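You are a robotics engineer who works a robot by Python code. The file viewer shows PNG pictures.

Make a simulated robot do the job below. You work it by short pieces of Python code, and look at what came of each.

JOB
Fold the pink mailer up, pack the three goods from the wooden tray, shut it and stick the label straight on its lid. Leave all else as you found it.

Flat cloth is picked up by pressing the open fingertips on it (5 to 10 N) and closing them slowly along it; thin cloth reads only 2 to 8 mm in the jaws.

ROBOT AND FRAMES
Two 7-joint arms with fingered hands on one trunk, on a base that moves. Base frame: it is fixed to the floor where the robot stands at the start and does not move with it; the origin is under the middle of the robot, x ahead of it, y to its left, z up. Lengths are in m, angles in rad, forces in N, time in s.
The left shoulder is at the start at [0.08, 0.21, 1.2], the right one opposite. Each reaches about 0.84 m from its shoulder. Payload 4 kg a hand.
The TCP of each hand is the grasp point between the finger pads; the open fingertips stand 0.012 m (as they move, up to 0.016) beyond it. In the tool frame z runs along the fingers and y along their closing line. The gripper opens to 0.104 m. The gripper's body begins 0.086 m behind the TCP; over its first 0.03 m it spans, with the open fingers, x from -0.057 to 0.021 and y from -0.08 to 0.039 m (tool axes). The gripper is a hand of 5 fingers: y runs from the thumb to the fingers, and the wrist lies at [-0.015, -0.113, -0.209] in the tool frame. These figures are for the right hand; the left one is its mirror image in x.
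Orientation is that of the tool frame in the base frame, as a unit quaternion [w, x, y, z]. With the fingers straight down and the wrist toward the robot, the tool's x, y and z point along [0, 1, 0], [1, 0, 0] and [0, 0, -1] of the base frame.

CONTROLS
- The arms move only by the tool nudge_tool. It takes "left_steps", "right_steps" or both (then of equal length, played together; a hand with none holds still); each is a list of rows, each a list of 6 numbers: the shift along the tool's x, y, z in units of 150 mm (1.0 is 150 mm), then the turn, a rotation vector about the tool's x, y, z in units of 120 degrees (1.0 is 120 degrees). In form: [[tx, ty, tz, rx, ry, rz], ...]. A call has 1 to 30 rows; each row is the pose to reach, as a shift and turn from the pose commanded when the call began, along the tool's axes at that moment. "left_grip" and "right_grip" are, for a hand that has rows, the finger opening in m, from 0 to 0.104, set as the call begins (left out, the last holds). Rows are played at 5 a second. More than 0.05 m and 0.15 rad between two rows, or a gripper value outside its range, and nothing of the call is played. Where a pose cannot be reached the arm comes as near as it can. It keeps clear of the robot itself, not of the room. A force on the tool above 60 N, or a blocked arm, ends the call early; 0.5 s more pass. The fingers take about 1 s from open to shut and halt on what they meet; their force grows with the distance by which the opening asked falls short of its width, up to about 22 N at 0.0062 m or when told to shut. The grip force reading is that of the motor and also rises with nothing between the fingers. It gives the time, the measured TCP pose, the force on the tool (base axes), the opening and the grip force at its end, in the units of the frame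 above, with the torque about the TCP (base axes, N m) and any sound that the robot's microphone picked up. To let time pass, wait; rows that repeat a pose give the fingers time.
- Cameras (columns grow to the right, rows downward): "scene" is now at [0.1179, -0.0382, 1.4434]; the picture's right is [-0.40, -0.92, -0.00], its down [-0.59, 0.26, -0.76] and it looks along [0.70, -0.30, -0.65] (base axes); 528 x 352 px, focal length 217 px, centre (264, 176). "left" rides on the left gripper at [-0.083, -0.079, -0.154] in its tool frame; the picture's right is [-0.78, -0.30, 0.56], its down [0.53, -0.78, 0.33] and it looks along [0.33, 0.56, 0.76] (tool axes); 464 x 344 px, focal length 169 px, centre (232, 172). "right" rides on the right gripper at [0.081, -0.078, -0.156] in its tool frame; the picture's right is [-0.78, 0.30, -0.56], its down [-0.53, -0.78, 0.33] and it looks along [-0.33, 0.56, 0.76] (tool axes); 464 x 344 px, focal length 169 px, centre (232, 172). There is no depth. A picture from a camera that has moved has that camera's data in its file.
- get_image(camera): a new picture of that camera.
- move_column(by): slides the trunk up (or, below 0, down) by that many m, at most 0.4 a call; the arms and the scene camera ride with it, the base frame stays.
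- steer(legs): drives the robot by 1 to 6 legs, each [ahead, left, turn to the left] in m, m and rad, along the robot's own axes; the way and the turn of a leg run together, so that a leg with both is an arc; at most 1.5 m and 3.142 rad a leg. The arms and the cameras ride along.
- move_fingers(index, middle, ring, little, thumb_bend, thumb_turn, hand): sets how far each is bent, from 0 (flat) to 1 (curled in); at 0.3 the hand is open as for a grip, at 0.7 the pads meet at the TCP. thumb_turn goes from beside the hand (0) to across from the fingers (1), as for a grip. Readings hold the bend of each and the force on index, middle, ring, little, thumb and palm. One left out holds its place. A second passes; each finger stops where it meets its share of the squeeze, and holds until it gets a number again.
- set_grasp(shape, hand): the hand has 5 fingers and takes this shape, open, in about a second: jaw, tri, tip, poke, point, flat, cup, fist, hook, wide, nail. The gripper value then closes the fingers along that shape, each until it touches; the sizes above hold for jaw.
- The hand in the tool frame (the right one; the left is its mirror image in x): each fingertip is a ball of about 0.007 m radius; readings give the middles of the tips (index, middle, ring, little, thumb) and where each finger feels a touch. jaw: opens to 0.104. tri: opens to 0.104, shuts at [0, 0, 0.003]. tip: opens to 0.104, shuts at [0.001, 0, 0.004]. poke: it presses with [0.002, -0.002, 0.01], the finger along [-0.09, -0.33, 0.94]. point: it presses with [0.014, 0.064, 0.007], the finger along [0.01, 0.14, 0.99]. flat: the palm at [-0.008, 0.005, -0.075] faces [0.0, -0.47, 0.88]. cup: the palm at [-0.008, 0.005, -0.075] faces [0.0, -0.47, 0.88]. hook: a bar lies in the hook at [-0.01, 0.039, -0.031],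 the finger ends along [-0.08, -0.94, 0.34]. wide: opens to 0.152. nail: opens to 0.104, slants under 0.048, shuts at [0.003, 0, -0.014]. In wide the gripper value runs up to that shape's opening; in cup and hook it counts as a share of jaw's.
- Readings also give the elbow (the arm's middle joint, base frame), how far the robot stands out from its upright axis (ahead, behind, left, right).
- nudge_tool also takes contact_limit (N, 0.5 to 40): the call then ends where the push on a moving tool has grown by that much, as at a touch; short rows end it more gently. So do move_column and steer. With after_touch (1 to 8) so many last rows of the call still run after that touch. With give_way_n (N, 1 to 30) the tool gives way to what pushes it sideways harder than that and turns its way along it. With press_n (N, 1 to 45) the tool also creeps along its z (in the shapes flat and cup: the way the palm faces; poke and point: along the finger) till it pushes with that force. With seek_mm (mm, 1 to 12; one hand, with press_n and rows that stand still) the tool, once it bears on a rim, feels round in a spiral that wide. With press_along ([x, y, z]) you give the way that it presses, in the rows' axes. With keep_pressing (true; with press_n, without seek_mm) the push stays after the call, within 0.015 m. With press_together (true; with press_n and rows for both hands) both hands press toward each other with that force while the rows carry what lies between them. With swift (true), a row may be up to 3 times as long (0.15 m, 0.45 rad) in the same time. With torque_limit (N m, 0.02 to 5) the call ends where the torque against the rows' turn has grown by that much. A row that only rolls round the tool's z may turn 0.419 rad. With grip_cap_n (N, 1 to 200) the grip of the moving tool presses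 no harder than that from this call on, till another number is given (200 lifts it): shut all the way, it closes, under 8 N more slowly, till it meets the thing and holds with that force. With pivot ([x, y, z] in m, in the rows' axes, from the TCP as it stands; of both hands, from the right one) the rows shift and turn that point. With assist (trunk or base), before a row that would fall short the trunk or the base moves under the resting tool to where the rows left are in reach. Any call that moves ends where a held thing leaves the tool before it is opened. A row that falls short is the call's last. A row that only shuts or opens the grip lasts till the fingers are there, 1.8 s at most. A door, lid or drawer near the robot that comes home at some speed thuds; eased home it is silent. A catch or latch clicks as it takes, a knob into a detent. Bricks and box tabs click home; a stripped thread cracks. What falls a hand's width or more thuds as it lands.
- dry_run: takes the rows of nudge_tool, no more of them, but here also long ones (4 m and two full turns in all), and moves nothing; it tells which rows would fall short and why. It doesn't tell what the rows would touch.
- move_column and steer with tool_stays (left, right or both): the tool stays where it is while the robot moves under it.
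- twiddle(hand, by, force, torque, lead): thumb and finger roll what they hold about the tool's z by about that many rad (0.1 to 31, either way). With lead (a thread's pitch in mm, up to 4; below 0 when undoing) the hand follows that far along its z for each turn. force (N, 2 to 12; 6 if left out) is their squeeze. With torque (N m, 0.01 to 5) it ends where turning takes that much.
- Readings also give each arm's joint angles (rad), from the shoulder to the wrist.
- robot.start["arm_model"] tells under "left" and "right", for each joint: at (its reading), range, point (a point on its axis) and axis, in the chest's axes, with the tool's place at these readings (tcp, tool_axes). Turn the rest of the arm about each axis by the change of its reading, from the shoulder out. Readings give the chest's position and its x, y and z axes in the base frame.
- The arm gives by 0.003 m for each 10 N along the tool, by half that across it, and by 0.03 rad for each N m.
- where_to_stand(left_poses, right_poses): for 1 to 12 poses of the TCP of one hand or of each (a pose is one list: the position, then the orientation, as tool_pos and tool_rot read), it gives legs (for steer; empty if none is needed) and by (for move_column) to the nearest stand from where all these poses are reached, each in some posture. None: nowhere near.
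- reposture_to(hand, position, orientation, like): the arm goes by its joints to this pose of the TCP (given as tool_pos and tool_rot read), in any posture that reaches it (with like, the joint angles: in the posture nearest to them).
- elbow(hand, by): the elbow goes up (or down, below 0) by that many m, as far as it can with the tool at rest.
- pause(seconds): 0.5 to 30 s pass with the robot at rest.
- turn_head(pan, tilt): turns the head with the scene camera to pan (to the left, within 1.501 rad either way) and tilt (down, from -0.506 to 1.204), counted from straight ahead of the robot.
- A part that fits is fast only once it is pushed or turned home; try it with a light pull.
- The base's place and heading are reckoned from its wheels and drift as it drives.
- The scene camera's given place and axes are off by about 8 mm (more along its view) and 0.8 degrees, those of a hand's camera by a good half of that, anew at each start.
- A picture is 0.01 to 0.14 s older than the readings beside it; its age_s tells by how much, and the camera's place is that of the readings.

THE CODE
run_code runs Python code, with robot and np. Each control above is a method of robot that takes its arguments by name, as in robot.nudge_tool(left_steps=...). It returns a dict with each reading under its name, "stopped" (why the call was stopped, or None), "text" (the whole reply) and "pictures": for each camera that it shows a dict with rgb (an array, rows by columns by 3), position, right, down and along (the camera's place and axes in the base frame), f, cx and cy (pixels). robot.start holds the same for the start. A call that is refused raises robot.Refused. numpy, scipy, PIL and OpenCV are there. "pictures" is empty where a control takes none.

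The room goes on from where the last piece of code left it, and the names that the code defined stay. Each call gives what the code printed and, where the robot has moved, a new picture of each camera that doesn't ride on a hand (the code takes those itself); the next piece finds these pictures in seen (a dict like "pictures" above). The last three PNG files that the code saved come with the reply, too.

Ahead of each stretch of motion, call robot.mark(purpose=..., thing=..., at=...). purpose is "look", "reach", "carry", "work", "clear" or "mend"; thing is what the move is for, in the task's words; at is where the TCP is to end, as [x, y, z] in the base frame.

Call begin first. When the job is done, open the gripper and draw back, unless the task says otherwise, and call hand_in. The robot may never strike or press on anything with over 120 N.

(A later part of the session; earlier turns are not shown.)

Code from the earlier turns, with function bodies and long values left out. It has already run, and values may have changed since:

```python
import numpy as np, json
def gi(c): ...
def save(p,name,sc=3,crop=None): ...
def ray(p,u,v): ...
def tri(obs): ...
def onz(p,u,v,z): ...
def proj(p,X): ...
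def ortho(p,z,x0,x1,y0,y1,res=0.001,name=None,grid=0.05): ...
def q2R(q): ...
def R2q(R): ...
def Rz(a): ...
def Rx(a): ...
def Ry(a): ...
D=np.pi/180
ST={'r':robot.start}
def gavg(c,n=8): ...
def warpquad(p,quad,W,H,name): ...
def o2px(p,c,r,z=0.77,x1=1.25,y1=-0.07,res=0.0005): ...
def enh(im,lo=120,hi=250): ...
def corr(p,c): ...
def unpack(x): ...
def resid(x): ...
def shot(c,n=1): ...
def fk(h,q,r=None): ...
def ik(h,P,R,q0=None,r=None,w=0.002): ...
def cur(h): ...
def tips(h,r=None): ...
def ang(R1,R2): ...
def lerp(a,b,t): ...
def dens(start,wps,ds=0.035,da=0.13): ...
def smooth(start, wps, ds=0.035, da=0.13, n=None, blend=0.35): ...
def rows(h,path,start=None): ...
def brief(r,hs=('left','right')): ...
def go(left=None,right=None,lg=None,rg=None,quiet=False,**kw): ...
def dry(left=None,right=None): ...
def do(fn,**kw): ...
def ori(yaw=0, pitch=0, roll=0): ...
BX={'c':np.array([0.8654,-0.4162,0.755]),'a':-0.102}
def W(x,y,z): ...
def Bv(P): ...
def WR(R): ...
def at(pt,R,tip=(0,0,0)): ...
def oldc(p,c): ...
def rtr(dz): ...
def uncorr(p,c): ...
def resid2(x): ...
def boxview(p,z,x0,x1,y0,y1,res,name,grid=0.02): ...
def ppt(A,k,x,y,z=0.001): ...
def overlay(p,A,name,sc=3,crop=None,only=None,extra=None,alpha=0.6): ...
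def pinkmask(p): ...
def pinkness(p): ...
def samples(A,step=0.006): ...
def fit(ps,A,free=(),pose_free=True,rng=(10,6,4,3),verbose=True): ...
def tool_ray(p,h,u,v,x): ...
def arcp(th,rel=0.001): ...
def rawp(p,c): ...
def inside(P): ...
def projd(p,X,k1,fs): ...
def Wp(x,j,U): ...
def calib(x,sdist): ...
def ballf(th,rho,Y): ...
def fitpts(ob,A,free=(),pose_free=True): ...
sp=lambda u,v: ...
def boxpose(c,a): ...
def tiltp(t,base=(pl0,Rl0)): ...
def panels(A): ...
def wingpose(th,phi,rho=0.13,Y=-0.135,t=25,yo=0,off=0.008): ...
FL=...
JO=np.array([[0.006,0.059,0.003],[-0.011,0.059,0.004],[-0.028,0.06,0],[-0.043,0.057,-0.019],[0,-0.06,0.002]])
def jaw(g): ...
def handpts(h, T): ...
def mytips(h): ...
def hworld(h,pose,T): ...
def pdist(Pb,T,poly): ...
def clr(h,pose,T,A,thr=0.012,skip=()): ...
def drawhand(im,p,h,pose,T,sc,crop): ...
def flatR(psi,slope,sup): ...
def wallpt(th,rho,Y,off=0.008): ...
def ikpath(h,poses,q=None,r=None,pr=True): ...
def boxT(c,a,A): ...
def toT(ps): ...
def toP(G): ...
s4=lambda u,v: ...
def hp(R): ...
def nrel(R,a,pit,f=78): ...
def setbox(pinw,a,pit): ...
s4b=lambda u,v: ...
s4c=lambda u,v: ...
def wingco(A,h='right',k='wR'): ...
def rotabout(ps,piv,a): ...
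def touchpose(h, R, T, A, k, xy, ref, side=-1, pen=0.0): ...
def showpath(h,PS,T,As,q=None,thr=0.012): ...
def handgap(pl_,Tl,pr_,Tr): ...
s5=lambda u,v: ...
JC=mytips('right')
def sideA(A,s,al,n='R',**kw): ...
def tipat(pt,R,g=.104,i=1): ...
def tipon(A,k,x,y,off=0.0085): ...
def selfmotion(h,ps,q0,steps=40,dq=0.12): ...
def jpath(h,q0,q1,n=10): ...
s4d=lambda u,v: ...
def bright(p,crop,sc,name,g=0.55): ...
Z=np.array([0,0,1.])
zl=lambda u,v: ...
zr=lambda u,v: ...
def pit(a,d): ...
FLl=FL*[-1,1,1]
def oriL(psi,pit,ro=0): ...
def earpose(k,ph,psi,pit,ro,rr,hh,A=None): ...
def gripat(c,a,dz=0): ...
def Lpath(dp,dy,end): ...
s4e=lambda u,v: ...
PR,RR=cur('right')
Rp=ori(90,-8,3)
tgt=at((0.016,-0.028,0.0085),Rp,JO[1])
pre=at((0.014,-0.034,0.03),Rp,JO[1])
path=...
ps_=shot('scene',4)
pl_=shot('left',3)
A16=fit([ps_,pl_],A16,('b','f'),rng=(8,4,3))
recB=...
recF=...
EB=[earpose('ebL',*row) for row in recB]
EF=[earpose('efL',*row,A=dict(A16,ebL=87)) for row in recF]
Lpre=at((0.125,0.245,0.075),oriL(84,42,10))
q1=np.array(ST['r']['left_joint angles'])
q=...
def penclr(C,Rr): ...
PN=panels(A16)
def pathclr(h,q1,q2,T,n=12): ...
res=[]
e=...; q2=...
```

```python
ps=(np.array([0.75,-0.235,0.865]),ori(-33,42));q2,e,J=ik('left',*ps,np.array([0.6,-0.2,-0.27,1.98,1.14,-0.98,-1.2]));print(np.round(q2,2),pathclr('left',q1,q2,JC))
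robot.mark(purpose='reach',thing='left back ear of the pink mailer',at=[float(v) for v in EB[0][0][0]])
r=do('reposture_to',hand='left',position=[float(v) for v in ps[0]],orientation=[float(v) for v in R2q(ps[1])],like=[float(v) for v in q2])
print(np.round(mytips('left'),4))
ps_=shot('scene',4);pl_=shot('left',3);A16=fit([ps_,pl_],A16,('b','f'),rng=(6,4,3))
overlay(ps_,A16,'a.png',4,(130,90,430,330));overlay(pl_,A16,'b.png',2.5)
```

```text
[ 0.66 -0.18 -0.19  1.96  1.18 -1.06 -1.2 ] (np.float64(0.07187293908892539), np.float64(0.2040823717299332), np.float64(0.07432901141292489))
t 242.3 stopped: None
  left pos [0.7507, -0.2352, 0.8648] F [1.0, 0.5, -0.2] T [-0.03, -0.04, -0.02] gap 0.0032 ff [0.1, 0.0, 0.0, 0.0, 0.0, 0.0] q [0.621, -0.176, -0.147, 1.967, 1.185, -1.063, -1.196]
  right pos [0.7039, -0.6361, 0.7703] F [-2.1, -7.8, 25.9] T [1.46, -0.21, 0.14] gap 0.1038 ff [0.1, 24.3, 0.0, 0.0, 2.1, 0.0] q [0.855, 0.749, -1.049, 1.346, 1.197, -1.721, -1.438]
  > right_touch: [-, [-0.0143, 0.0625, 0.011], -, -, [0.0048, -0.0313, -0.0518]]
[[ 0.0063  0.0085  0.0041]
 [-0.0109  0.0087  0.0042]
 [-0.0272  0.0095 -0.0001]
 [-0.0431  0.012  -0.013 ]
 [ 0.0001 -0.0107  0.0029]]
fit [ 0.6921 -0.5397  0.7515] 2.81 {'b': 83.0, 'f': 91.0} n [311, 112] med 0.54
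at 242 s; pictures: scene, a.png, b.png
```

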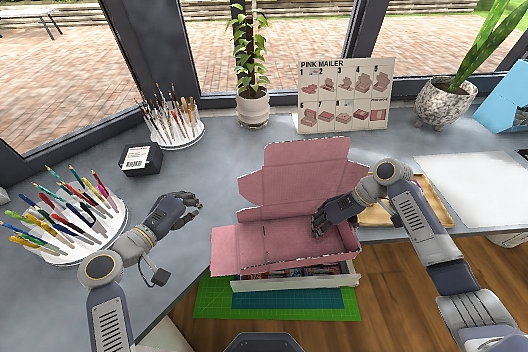

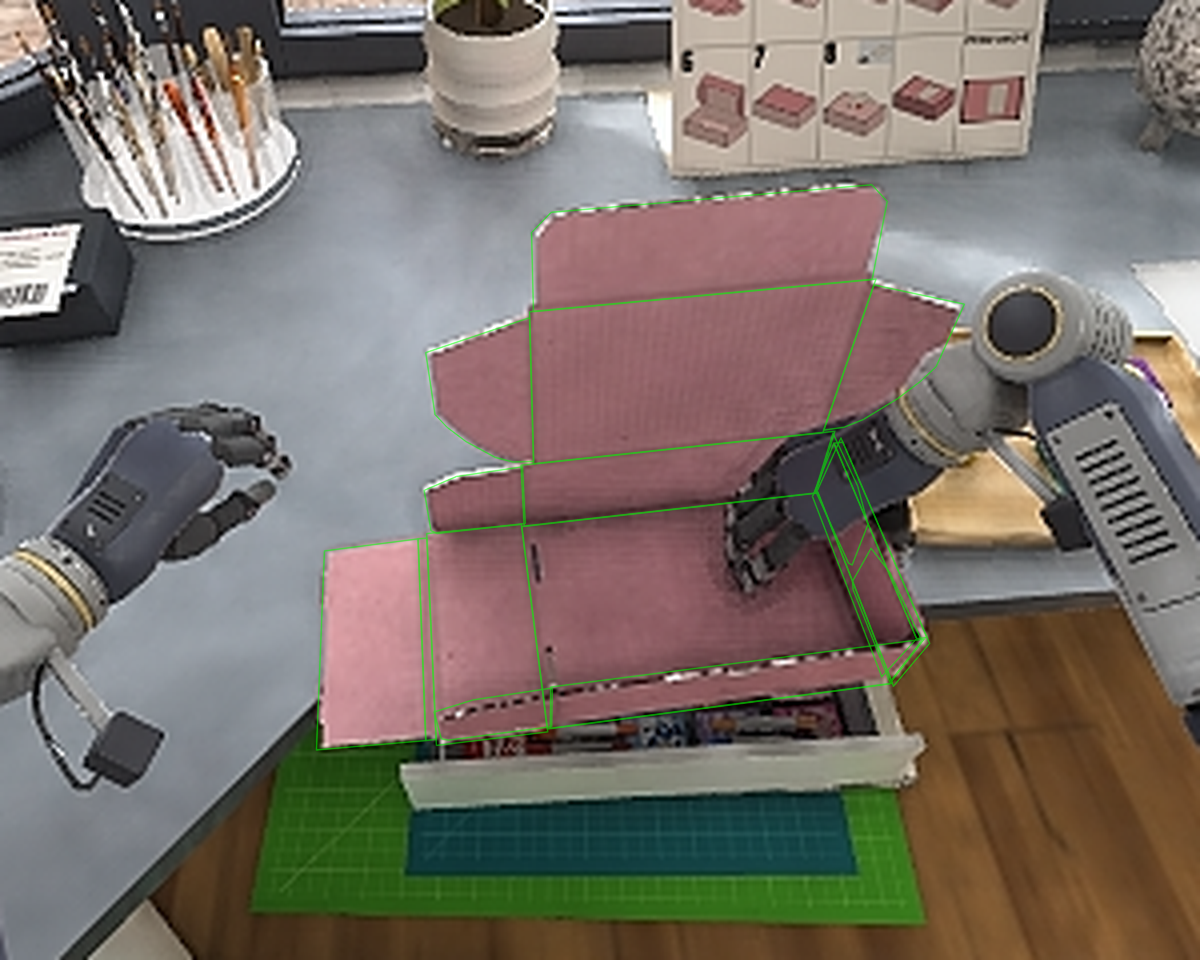

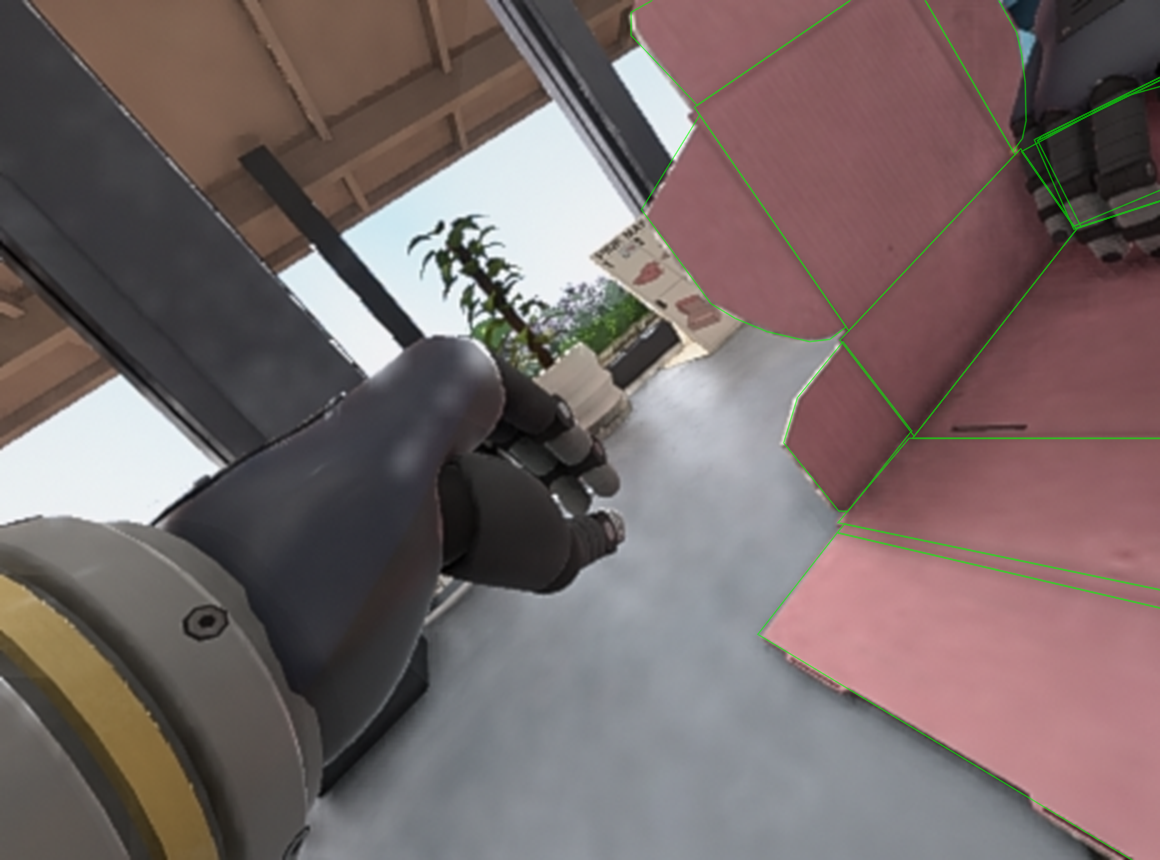

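```python
BX['c']=np.array([0.693,-0.5405,0.7515]);BX['a']=3.05*D;A16.update(f=89,b=83.3)
recB=[(0,86,42,10,0.051,0.038),(30,85,42,8,0.050,0.037),(60,82,43,4,0.049,0.035),(90,76,44,0,0.049,0.033),(115,70,44,0,0.05,0.031),(135,66,43,0,0.052,0.030),(149,62,43,0,0.054,0.030)]
EB=[earpose('ebL',*row) for row in recB]
Xb,Yb=Rz(BX['a'])[:,0],Rz(BX['a'])[:,1]
e0=EB[0][0]
appr=smooth(cur('left'),[at((0.118,0.245,0.06),oriL(80,42,9)),(e0[0]+Xb*0.014,e0[1])],ds=0.035,da=0.14)
sweep=dens(appr[-1],[e[0] for e in EB],ds=0.022,da=0.13)
showpath('left',appr,JC,[A16]*len(appr),thr=0.02);print(len(appr),len(sweep))
print(min(penclr(*hworld('left',p,JC)[:2]) for p in appr))
dry(appr+sweep,None)
```

```text
[0.08  0.294 0.106] [ 0.62 -0.07 -0.15  1.86  1.24 -1.17 -1.22] 0.0 {}
[0.087 0.285 0.098] [ 0.61  0.03 -0.15  1.74  1.3  -1.28 -1.26] 0.0 {}
[0.093 0.277 0.09 ] [ 0.6   0.13 -0.17  1.61  1.35 -1.37 -1.29] 0.0 {}
[0.1   0.269 0.082] [ 0.58  0.24 -0.19  1.47  1.39 -1.45 -1.34] 0.0 {}
[0.106 0.26  0.074] [ 0.55  0.34 -0.21  1.31  1.44 -1.52 -1.39] 0.0 {}
[0.112 0.252 0.067] [ 0.51  0.45 -0.23  1.13  1.48 -1.59 -1.46] 0.0 {}
[0.116 0.237 0.058] [ 0.46  0.54 -0.25  0.97  1.51 -1.63 -1.53] 0.0 {}
[0.115 0.211 0.046] [ 0.39  0.58 -0.26  0.88  1.52 -1.62 -1.58] 0.0 {'ebL': ('i7', 17)}
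[0.112 0.182 0.034] [ 0.32  0.62 -0.28  0.79  1.54 -1.59 -1.63] 0.0 {'ebL': ('i6', 14), 'desk': ('t8', 18)}
9 11
0.021251931252501445
DRY every row is in reach
left fingertips at the last pose, as now bent (base frame): [[0.715, -0.464, 0.788], [0.73, -0.455, 0.788], [0.743, -0.445, 0.791], [0.752, -0.43, 0.802], [0.713, -0.448, 0.775]]
at 242 s; pictures: scene
```

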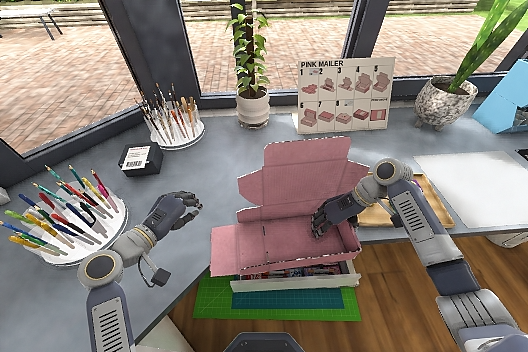

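```python
appr=smooth(cur('left'),[at((0.108,0.235,0.065),oriL(70,42,7)),(e0[0]+Xb*0.014+Yb*0.005,e0[1])],ds=0.035,da=0.15)
sweep=dens(appr[-1],[e[0] for e in EB],ds=0.022,da=0.13)
print([clr('left',p,JC,A16,0.012) for p in appr],min(penclr(*hworld('left',p,JC)[:2]) for p in appr))
robot.mark(purpose='work',thing='left back ear of the pink mailer',at=[float(v) for v in sweep[-1][0]])
r=go(left=appr+sweep)
print(np.round(Bv(tips('left')),4))
ps_=shot('scene',3);pl_=shot('left',3);pr_=shot('right',3)
overlay(ps_,EB[-1][1],'a.png',4,(130,90,430,330));overlay(pl_,EB[-1][1],'b.png',2.5)
```

```text
[{}, {}, {}, {}, {}, {}, {}] 0.04796845218654731
t 246.4 stopped: None
  left pos [0.7141, -0.4513, 0.7853] F [-0.5, 0.9, -0.8] T [0.0, -0.03, 0.03] gap 0.0043 ff [0.0, 0.0, 0.8, 0.0, 0.0, 0.1] q [0.255, -0.108, -0.419, 1.625, 1.325, -0.785, -1.459]
  right pos [0.7036, -0.6325, 0.7698] F [-0.4, -2.1, 23.9] T [1.39, -0.16, 0.08] gap 0.097 ff [0.1, 23.5, 0.0, 0.1, 0.2, 0.0] q [0.853, 0.747, -1.051, 1.346, 1.196, -1.717, -1.435]
  > left_touch: [-, -, [0.0332, 0.0268, -0.0053], -, -]
  > right_touch: [-, [-0.014, 0.0621, 0.0109], -, -, -]
  > left joints allow a turn about the tool's z of: [5.061, -0.873]
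[[0.0245 0.077  0.0366]
 [0.0398 0.085  0.0367]
 [0.0523 0.0952 0.0402]
 [0.0637 0.1084 0.0515]
 [0.023  0.0931 0.0244]]
at 249 s; pictures: scene, a.png, b.png
```

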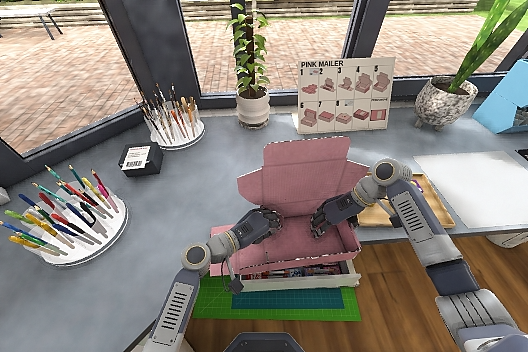

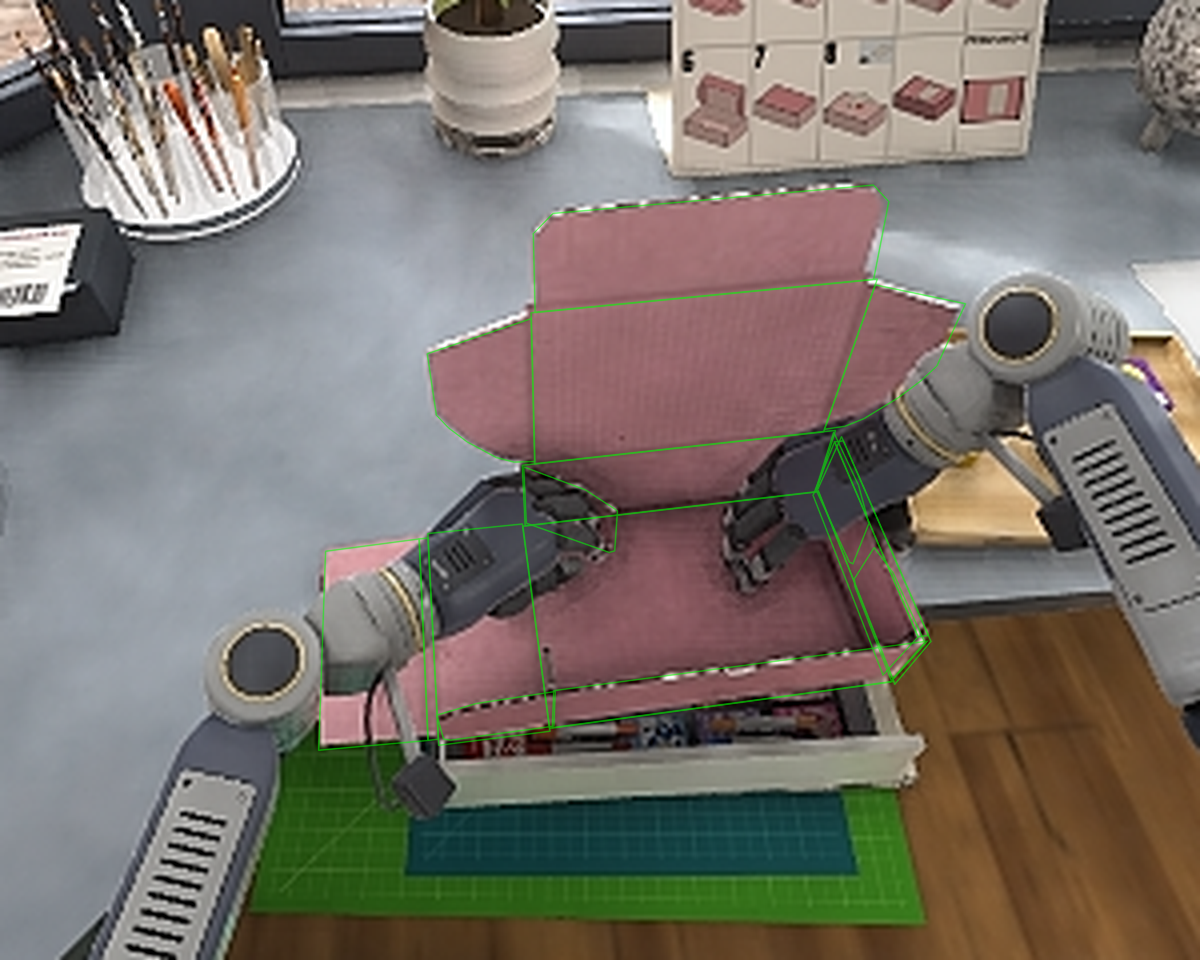

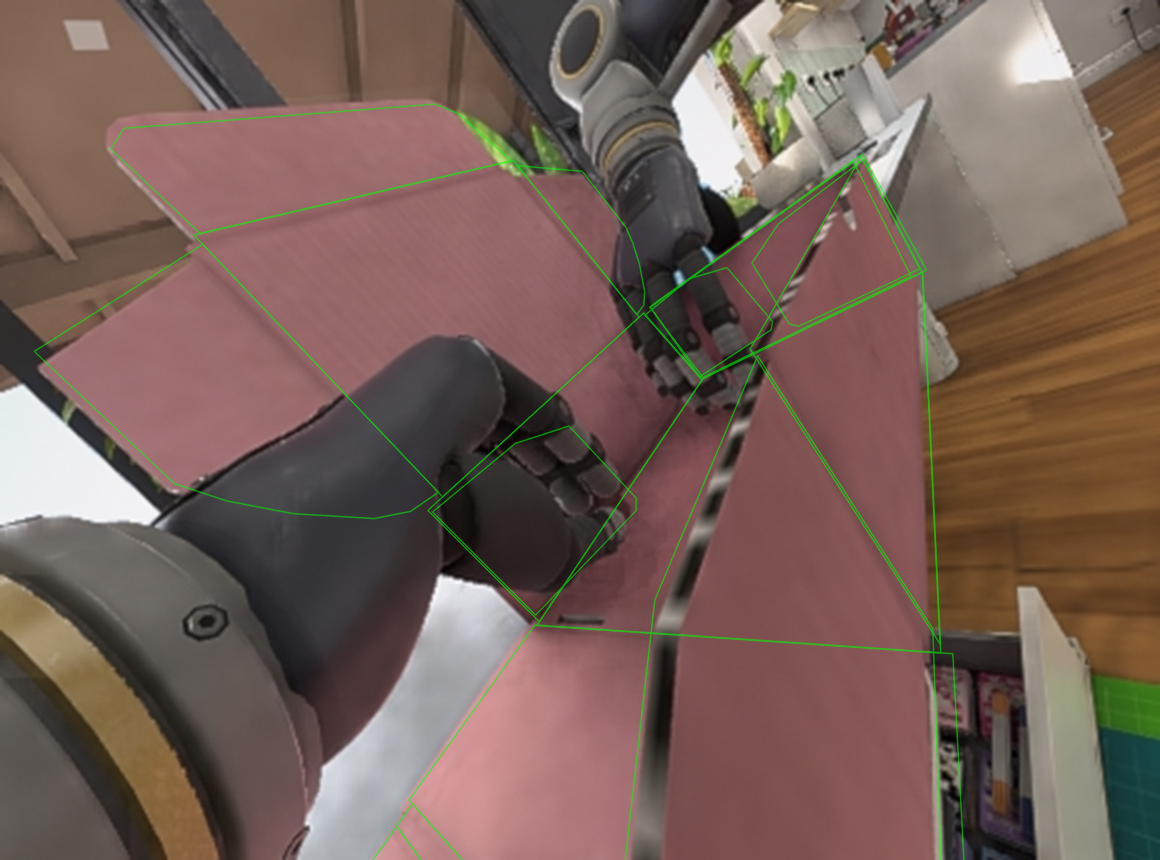

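```python
recF=[(0,68,42,-10,0.048,0.044),(30,74,42,-8,0.048,0.042),(60,84,43,-4,0.047,0.038),(90,93,44,0,0.048,0.035),(115,99,44,0,0.050,0.033),(135,103,43,0,0.052,0.032),(149,106,43,0,0.054,0.032)]
A17=dict(A16,ebL=87);EF=[earpose('efL',*row,A=A17) for row in recF];f0=EF[0][0]
wps=[at((0.012,0.15,0.036),oriL(70,44,0)),at((-0.02,0.225,0.042),oriL(72,43,-4)),at((-0.085,0.243,0.045),oriL(70,42,-8)),at((-0.14,0.228,0.043),oriL(68,42,-10)),(f0[0]-Xb*0.014+Yb*0.004,f0[1])]
trav=smooth(cur('left'),wps,ds=0.035,da=0.14,blend=0.2)
sweep=dens(trav[-1],[e[0] for e in EF],ds=0.022,da=0.13)
showpath('left',trav,JC,[A17]*len(trav),thr=0.02);print(len(trav),len(sweep))
r_=dry(trav+sweep,None)
```

```text
[0.019 0.119 0.035] [ 0.31 -0.11 -0.33  1.63  1.37 -1.   -1.52] 0.0 {'base': ('t8', 16), 'ebL': ('r5', -8), 'sL': ('t7', 16), 'desk': ('t7', 19)}
[0.011 0.151 0.036] [ 0.36 -0.11 -0.25  1.63  1.39 -1.19 -1.56] 0.0 {'ebL': ('i7', 6), 'sL': ('t7', 16), 'desk': ('t7', 20)}
[-0.001  0.181  0.038] [ 0.41 -0.15 -0.17  1.67  1.39 -1.32 -1.6 ] 0.0 {'sL': ('t7', 17), 'pL': ('t7', 17), 'iL': ('t7', 18)}
[-0.014  0.21   0.041] [ 0.45 -0.18 -0.09  1.71  1.39 -1.43 -1.63] 0.0 {'iL': ('t7', 19)}
[-0.037  0.229  0.043] [ 0.48 -0.26 -0.03  1.78  1.39 -1.49 -1.67] 0.0 {}
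[-0.067  0.238  0.044] [ 0.51 -0.39  0.02  1.87  1.4  -1.52 -1.74] 0.0 {}
[-0.098  0.239  0.044] [ 0.53 -0.53  0.06  1.94  1.42 -1.52 -1.83] 0.0 {}
[-0.126  0.231  0.043] [ 0.55 -0.67  0.07  1.99  1.44 -1.5  -1.94] 0.0 {}
[-0.139  0.209  0.042] [ 0.56 -0.77  0.    2.01  1.42 -1.43 -2.  ] 0.0 {}
[-0.137  0.176  0.04 ] [ 0.58 -0.81 -0.13  2.01  1.37 -1.32 -2.03] 0.0 {'efL': ('l8', 14)}
10 10
DRY every row is in reach
left fingertips at the last pose, as now bent (base frame): [[0.64, -0.455, 0.785], [0.656, -0.458, 0.785], [0.672, -0.46, 0.788], [0.689, -0.456, 0.799], [0.649, -0.442, 0.773]]
at 249 s; pictures: scene
```

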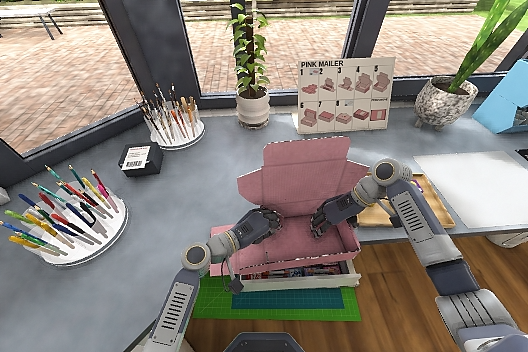

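```python
robot.mark(purpose='work',thing='left front ear of the pink mailer',at=[float(v) for v in sweep[-1][0]])
r=go(left=trav+sweep)
print(np.round(Bv(tips('left')),4))
ps_=shot('scene',3);pl_=shot('left',3);pr_=shot('right',3)
overlay(ps_,EF[-1][1],'a.png',4,(130,90,430,330));overlay(pl_,EF[-1][1],'b.png',2.5);overlay(pr_,EF[-1][1],'c.png',2.5)
```

```text
t 254.6 stopped: None
  left pos [0.6454, -0.4461, 0.7816] F [0.1, 0.1, -0.2] T [-0.02, 0.02, 0.07] gap 0.0027 ff [0.7, 0.0, 0.0, 0.0, 0.1, 0.1] q [0.042, 0.218, -0.143, 1.299, 1.422, -1.613, -1.632]
  right pos [0.7053, -0.6317, 0.7708] F [-0.8, 3.3, 22.8] T [1.44, -0.19, 0.13] gap 0.0958 ff [0.1, 22.6, 0.1, 0.0, 0.9, 0.0] q [0.852, 0.745, -1.052, 1.346, 1.197, -1.716, -1.436]
  > left_touch: [[-0.0104, 0.011, 0.0142], -, -, -, -]
  > right_touch: [-, [-0.0134, 0.0616, 0.011], -, -, [0.003, -0.034, -0.0534]]
  > left joints allow a turn about the tool's z of: [1.92, -4.014]
[[-0.051   0.0899  0.0329]
 [-0.0337  0.0844  0.0341]
 [-0.0181  0.0816  0.0364]
 [-0.001   0.085   0.0476]
 [-0.041   0.1025  0.0207]]
at 256 s; pictures: scene, a.png, b.png, c.png
```

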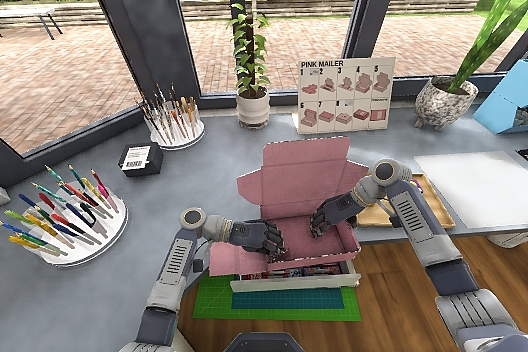

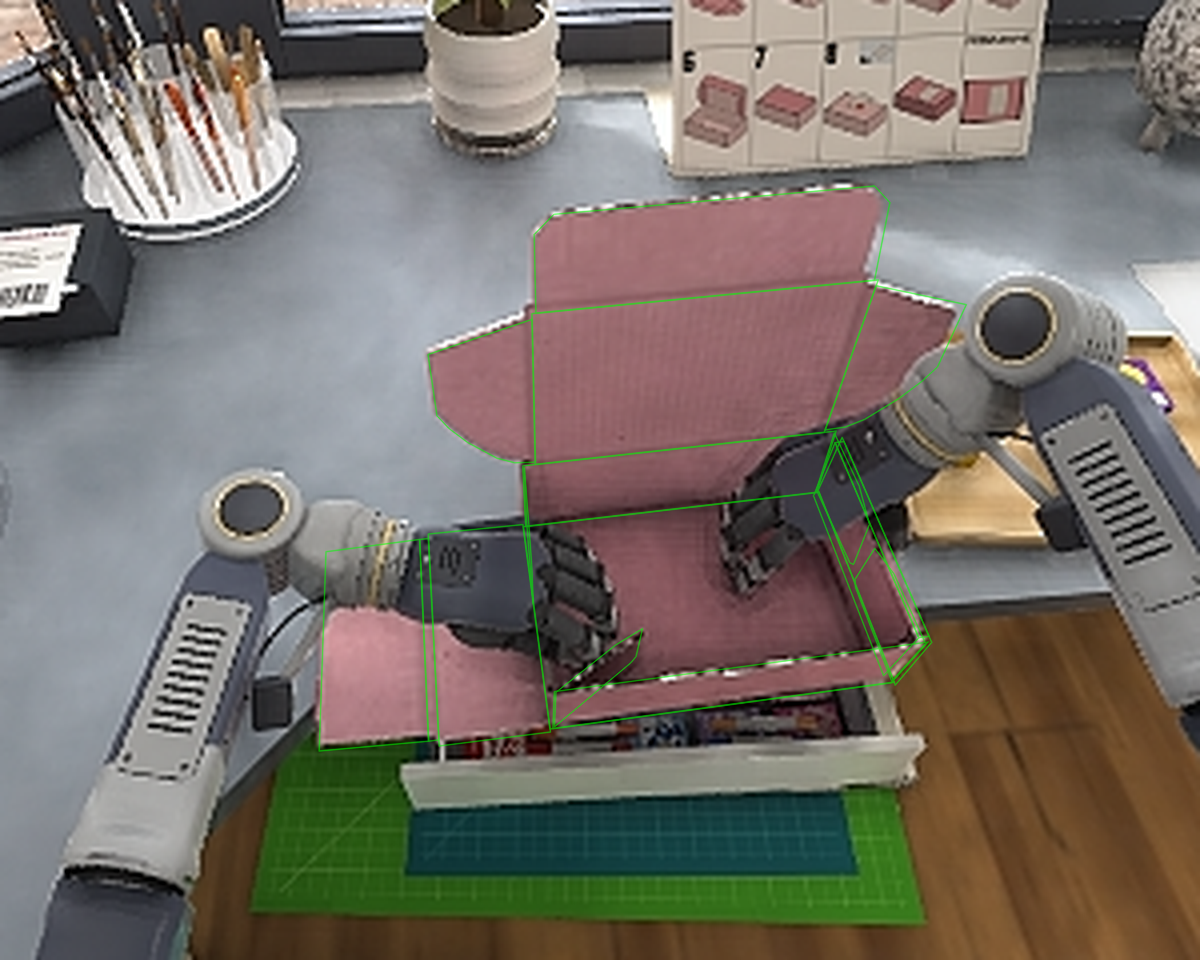

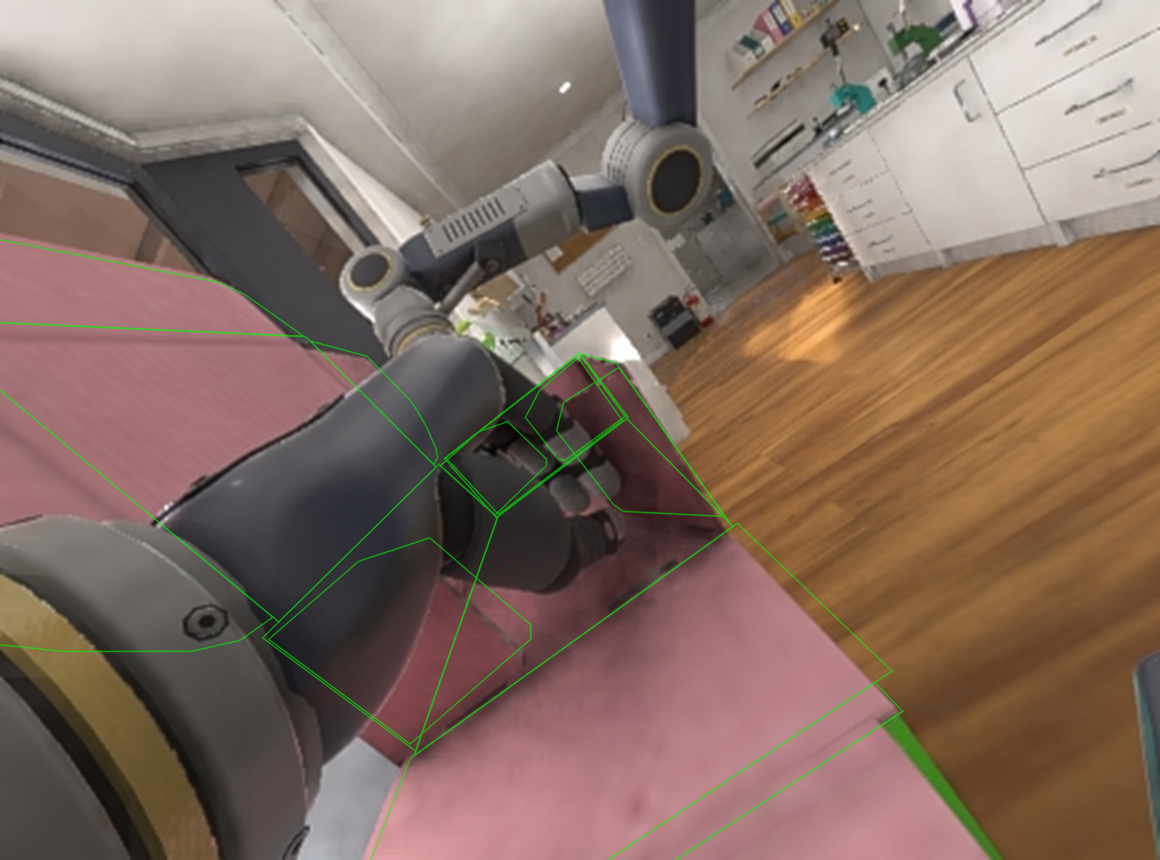

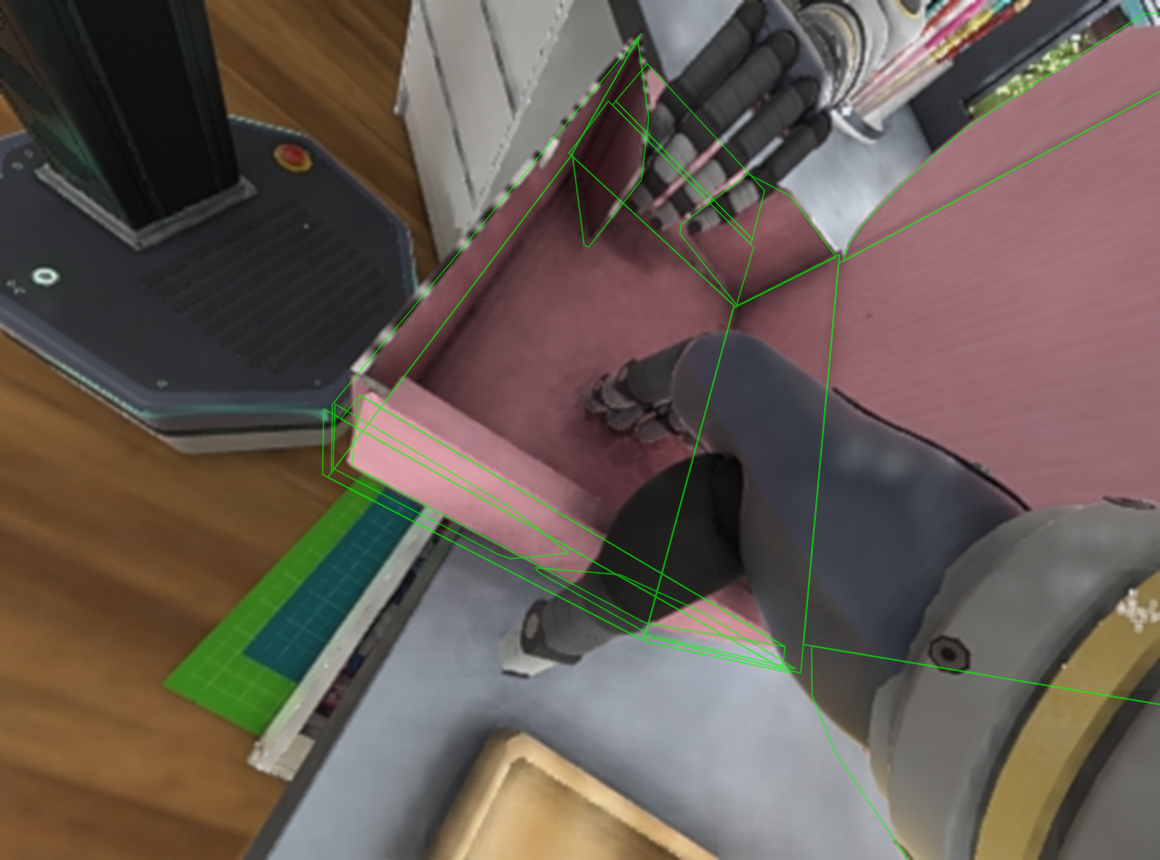

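```python
def deskclr(h,ps,T):
    C,Rr,N=hworld(h,ps,T);hz=np.minimum(0.672-C[:,0],(0.38-C[:,0]-C[:,1])/2**.5);vz=C[:,2]-0.751
    d=np.where((hz>0)&(vz>0),np.hypot(hz,vz),np.maximum(hz,vz))-Rr;i=np.argmin(d);return N[i],round(d[i]*1000)
_clr0=globals().get('_clr0',clr)
def clr(h,pose,T,A,thr=0.012,skip=()):
    o=_clr0(h,pose,T,A,thr,skip);o.pop('desk',None);n,d=deskclr(h,pose,T)
    if d<thr*1000:o['desk']=(n,d)
    return o
A18=dict(A16,ebL=90,efL=87)
for k in('sL','pL','iL'):A18[k]=0
def flappose(s,al,psi,pit,ro,x,y,T=FL,ref=None):
    A=sideA(A18,s,al,'L');ps,n=touchpose('left',oriL(psi,pit,ro),T,A,'iL',(x,y),(T[1]*[-1,1,1]) if ref is None else ref);return ps,A,n
recS=[(0,0,32,14,0,-0.05,0.232),(10,4,36,16,0,-0.048,0.234),(22,8,48,20,0,-0.04,0.24),(36,10,62,24,0,-0.03,0.246),(52,12,74,28,0,-0.02,0.252),(68,13,82,30,0,-0.012,0.256),(84,14,87,31,0,-0.008,0.258)]
FS=[flappose(*row) for row in recS]
q=np.array([0.5,-0.7,0,2,1.4,-1.2,-2.0])
for ps,A,n in FS:
    q,e,J=ik('left',*ps,q);print(np.round(Bv(ps[0]+ps[1]@FLl[1]),3),n,np.round(q,2),round(e,4),clr('left',ps,FL,A,0.02),np.round(J[5],2))
```

```text
[-0.05   0.232 -0.021] r5 [ 0.78 -0.91 -0.12  2.    0.94 -0.91 -1.68] 0.0 {'sL': ('i8', 20), 'pL': ('i8', 16), 'iL': ('r5', 0), 'desk': ('l8', 3)} [ 0.41 -0.18  0.86]
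[-0.048  0.235  0.009] m5 [ 0.73 -0.86 -0.07  2.08  0.96 -1.04 -1.63] 0.0 {'sL': ('i8', 17), 'pL': ('i8', 11), 'iL': ('m5', 0), 'desk': ('l8', 10)} [ 0.41 -0.16  0.89]
[-0.04   0.235  0.039] i8 [ 0.65 -0.64  0.03  2.06  1.03 -1.34 -1.6 ] 0.0 {'iL': ('i8', 0)} [ 0.45 -0.11  0.9 ]
[-0.03   0.224  0.073] m8 [ 0.6  -0.36  0.05  1.98  1.08 -1.62 -1.54] 0.0 {'iL': ('m8', 0)} [ 0.51 -0.08  0.91]
[-0.02   0.202  0.104] m8 [ 0.55 -0.14  0.    1.87  1.15 -1.76 -1.49] 0.0 {'iL': ('m8', 0)} [ 0.57 -0.07  0.92]
[-0.012  0.17   0.125] m8 [ 0.48 -0.   -0.07  1.79  1.2  -1.78 -1.42] 0.0 {'iL': ('m8', 0)} [ 0.62 -0.09  0.94]
[-0.008  0.133  0.135] m8 [ 0.4   0.07 -0.14  1.73  1.22 -1.72 -1.38] 0.0 {'iL': ('m8', 0)} [ 0.65 -0.12  0.94]
at 256 s; pictures: none, as the robot has not moved
```

```python
recS=[(0,0,28,16,0,-0.056,0.222),(10,4,32,17,0,-0.052,0.226),(22,8,46,20,0,-0.042,0.238),(36,10,62,24,0,-0.03,0.246),(52,12,74,28,0,-0.02,0.252),(68,13,82,30,0,-0.012,0.256),(84,14,87,31,0,-0.008,0.258)]
FS=[flappose(*row) for row in recS];s0=FS[0][0]
hd=s0[1][:,1]*[1,1,0];hd/=np.linalg.norm(hd)
ins=(s0[0]-Z*0.008,s0[1]);pre=(ins[0]-hd*0.045,ins[1])
print(np.round(Bv(pre[0]),3),clr('left',pre,FL,A18,0.03),clr('left',ins,FL,A18,0.03),clr('left',pre,JO,A18,0.03))
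wps=[at((-0.045,0.16,0.038),oriL(96,43,0)),at((-0.085,0.22,0.045),oriL(72,36,0)),at((-0.15,0.265,0.02),oriL(45,25,0)),pre]
trav=smooth(cur('left'),wps,ds=0.04,da=0.14,blend=0.25)
showpath('left',trav,JC,[A18]*len(trav),thr=0.02)
lift=dens(pre,[ins]+[f[0] for f in FS],ds=0.022,da=0.12);print(len(trav),len(lift))
r_=dry(trav+lift[:30-len(trav)],None)
```

```text
[-0.185  0.278 -0.07 ] {'iL': ('r8', 23)} {'sL': ('i7', 18), 'pL': ('i7', 16), 'iL': ('l6', 7), 'desk': ('l8', 17)} {}
[-0.044  0.135  0.035] [ 0.12  0.12 -0.08  1.42  1.4  -1.65 -1.61] 0.0 {'f': ('i6', 19), 'efL': ('m8', -7), 'ebL': ('l8', 5), 'sL': ('t8', 16)}
[-0.05   0.166  0.039] [ 0.18  0.01 -0.02  1.56  1.38 -1.66 -1.59] 0.0 {'efL': ('m6', 19)}
[-0.063  0.186  0.041] [ 0.22 -0.12  0.02  1.71  1.34 -1.61 -1.56] 0.0 {}
[-0.075  0.206  0.043] [ 0.26 -0.26  0.06  1.84  1.32 -1.55 -1.54] 0.0 {}
[-0.09   0.222  0.043] [ 0.3  -0.4   0.08  1.96  1.29 -1.48 -1.55] 0.0 {}
[-0.107  0.235  0.037] [ 0.35 -0.55  0.09  2.04  1.26 -1.39 -1.57] 0.0 {}
[-0.124  0.247  0.03 ] [ 0.4  -0.7   0.09  2.11  1.24 -1.29 -1.61] 0.0 {}
[-0.141  0.259  0.023] [ 0.47 -0.85  0.08  2.16  1.23 -1.18 -1.66] 0.0 {}
[-0.157  0.267  0.001] [ 0.53 -0.96  0.06  2.14  1.23 -1.06 -1.75] 0.0 {}
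[-0.171  0.273 -0.034] [ 0.61 -1.02  0.03  2.06  1.23 -0.94 -1.84] 0.0 {}
[-0.185  0.278 -0.07 ] [ 0.68 -1.05  0.01  1.96  1.26 -0.82 -1.93] 0.0 {}
11 18
DRY every row is in reach
left fingertips at the last pose, as now bent (base frame): [[0.656, -0.34, 0.821], [0.673, -0.339, 0.821], [0.689, -0.335, 0.825], [0.704, -0.329, 0.837], [0.66, -0.323, 0.812]]
at 256 s; pictures: scene
```

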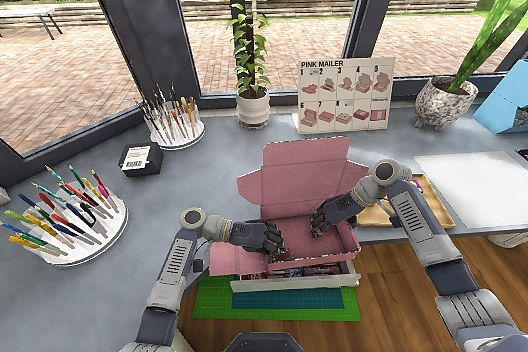

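```python
robot.mark(purpose='reach',thing='left side wall of the pink mailer',at=[float(v) for v in ins[0]])
r=go(left=trav)
if not r['stopped']:
    r=do('set_grasp',shape='flat',hand='left')
print(np.round(Bv(tips('left')),4));print(np.round(mytips('left'),4))
ps_=shot('scene',4);pl_=shot('left',3);pr_=shot('right',3)
bx0=dict(BX);A18=fit([ps_],A18,('b',),rng=(4,3))
overlay(ps_,A18,'a.png',4,(130,90,430,330));overlay(pl_,A18,'b.png',2.5);overlay(pr_,A18,'c.png',5,(180,0,400,160))
```

```text
t 259.8 stopped: None
  left pos [0.4956, -0.2744, 0.6797] F [-1.1, 0.2, -0.5] T [0.07, 0.03, 0.01] gap 0.0034 ff [0.0, 0.0, 0.0, 0.1, 0.1, 0.0] q [0.297, -1.042, -0.03, 1.951, 1.381, -0.492, -1.799]
  right pos [0.7048, -0.6315, 0.7715] F [0.8, -0.7, 23.4] T [1.39, -0.23, -0.07] gap 0.0963 ff [0.1, 23.1, 0.1, 0.0, 0.0, 0.0] q [0.859, 0.756, -1.072, 1.347, 1.21, -1.703, -1.429]
  > right_touch: [-, [-0.0139, 0.0612, 0.0114], -, -, -]
  > left joints allow a turn about the tool's z of: [3.491, 0.0]
t 260.9 stopped: None
  left pos [0.4955, -0.2745, 0.6798] F [0.5, 0.1, 0.6] T [-0.02, -0.02, -0.02] gap 0.0961 ff [0.0, 0.1, 0.0, 0.0, 0.1, 0.0] q [0.297, -1.042, -0.03, 1.951, 1.382, -0.492, -1.801]
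  right pos [0.7048, -0.6316, 0.7716] F [-0.8, 1.0, 22.2] T [1.36, -0.21, -0.02] gap 0.0963 ff [0.0, 22.1, 0.0, 0.1, 0.0, 0.0] q [0.86, 0.756, -1.072, 1.347, 1.21, -1.705, -1.429]
  > right_touch: [-, [-0.0142, 0.0618, 0.0115], -, -, -]
[[-0.1151  0.2249 -0.0246]
 [-0.0962  0.2428 -0.03  ]
 [-0.0927  0.2648 -0.0257]
 [-0.1055  0.2973 -0.0244]
 [-0.171   0.2165 -0.0141]]
[[ 0.0131  0.0939 -0.0219]
 [-0.0116  0.1003 -0.0144]
 [-0.0327  0.0944 -0.0205]
 [-0.0553  0.0692 -0.0291]
 [ 0.0468  0.0533 -0.0446]]
fit [ 0.6956 -0.5374  0.7515] 2.68 {'b': 83.4} n [341] med 0.59
at 263 s; pictures: scene, a.png, b.png, c.png
```

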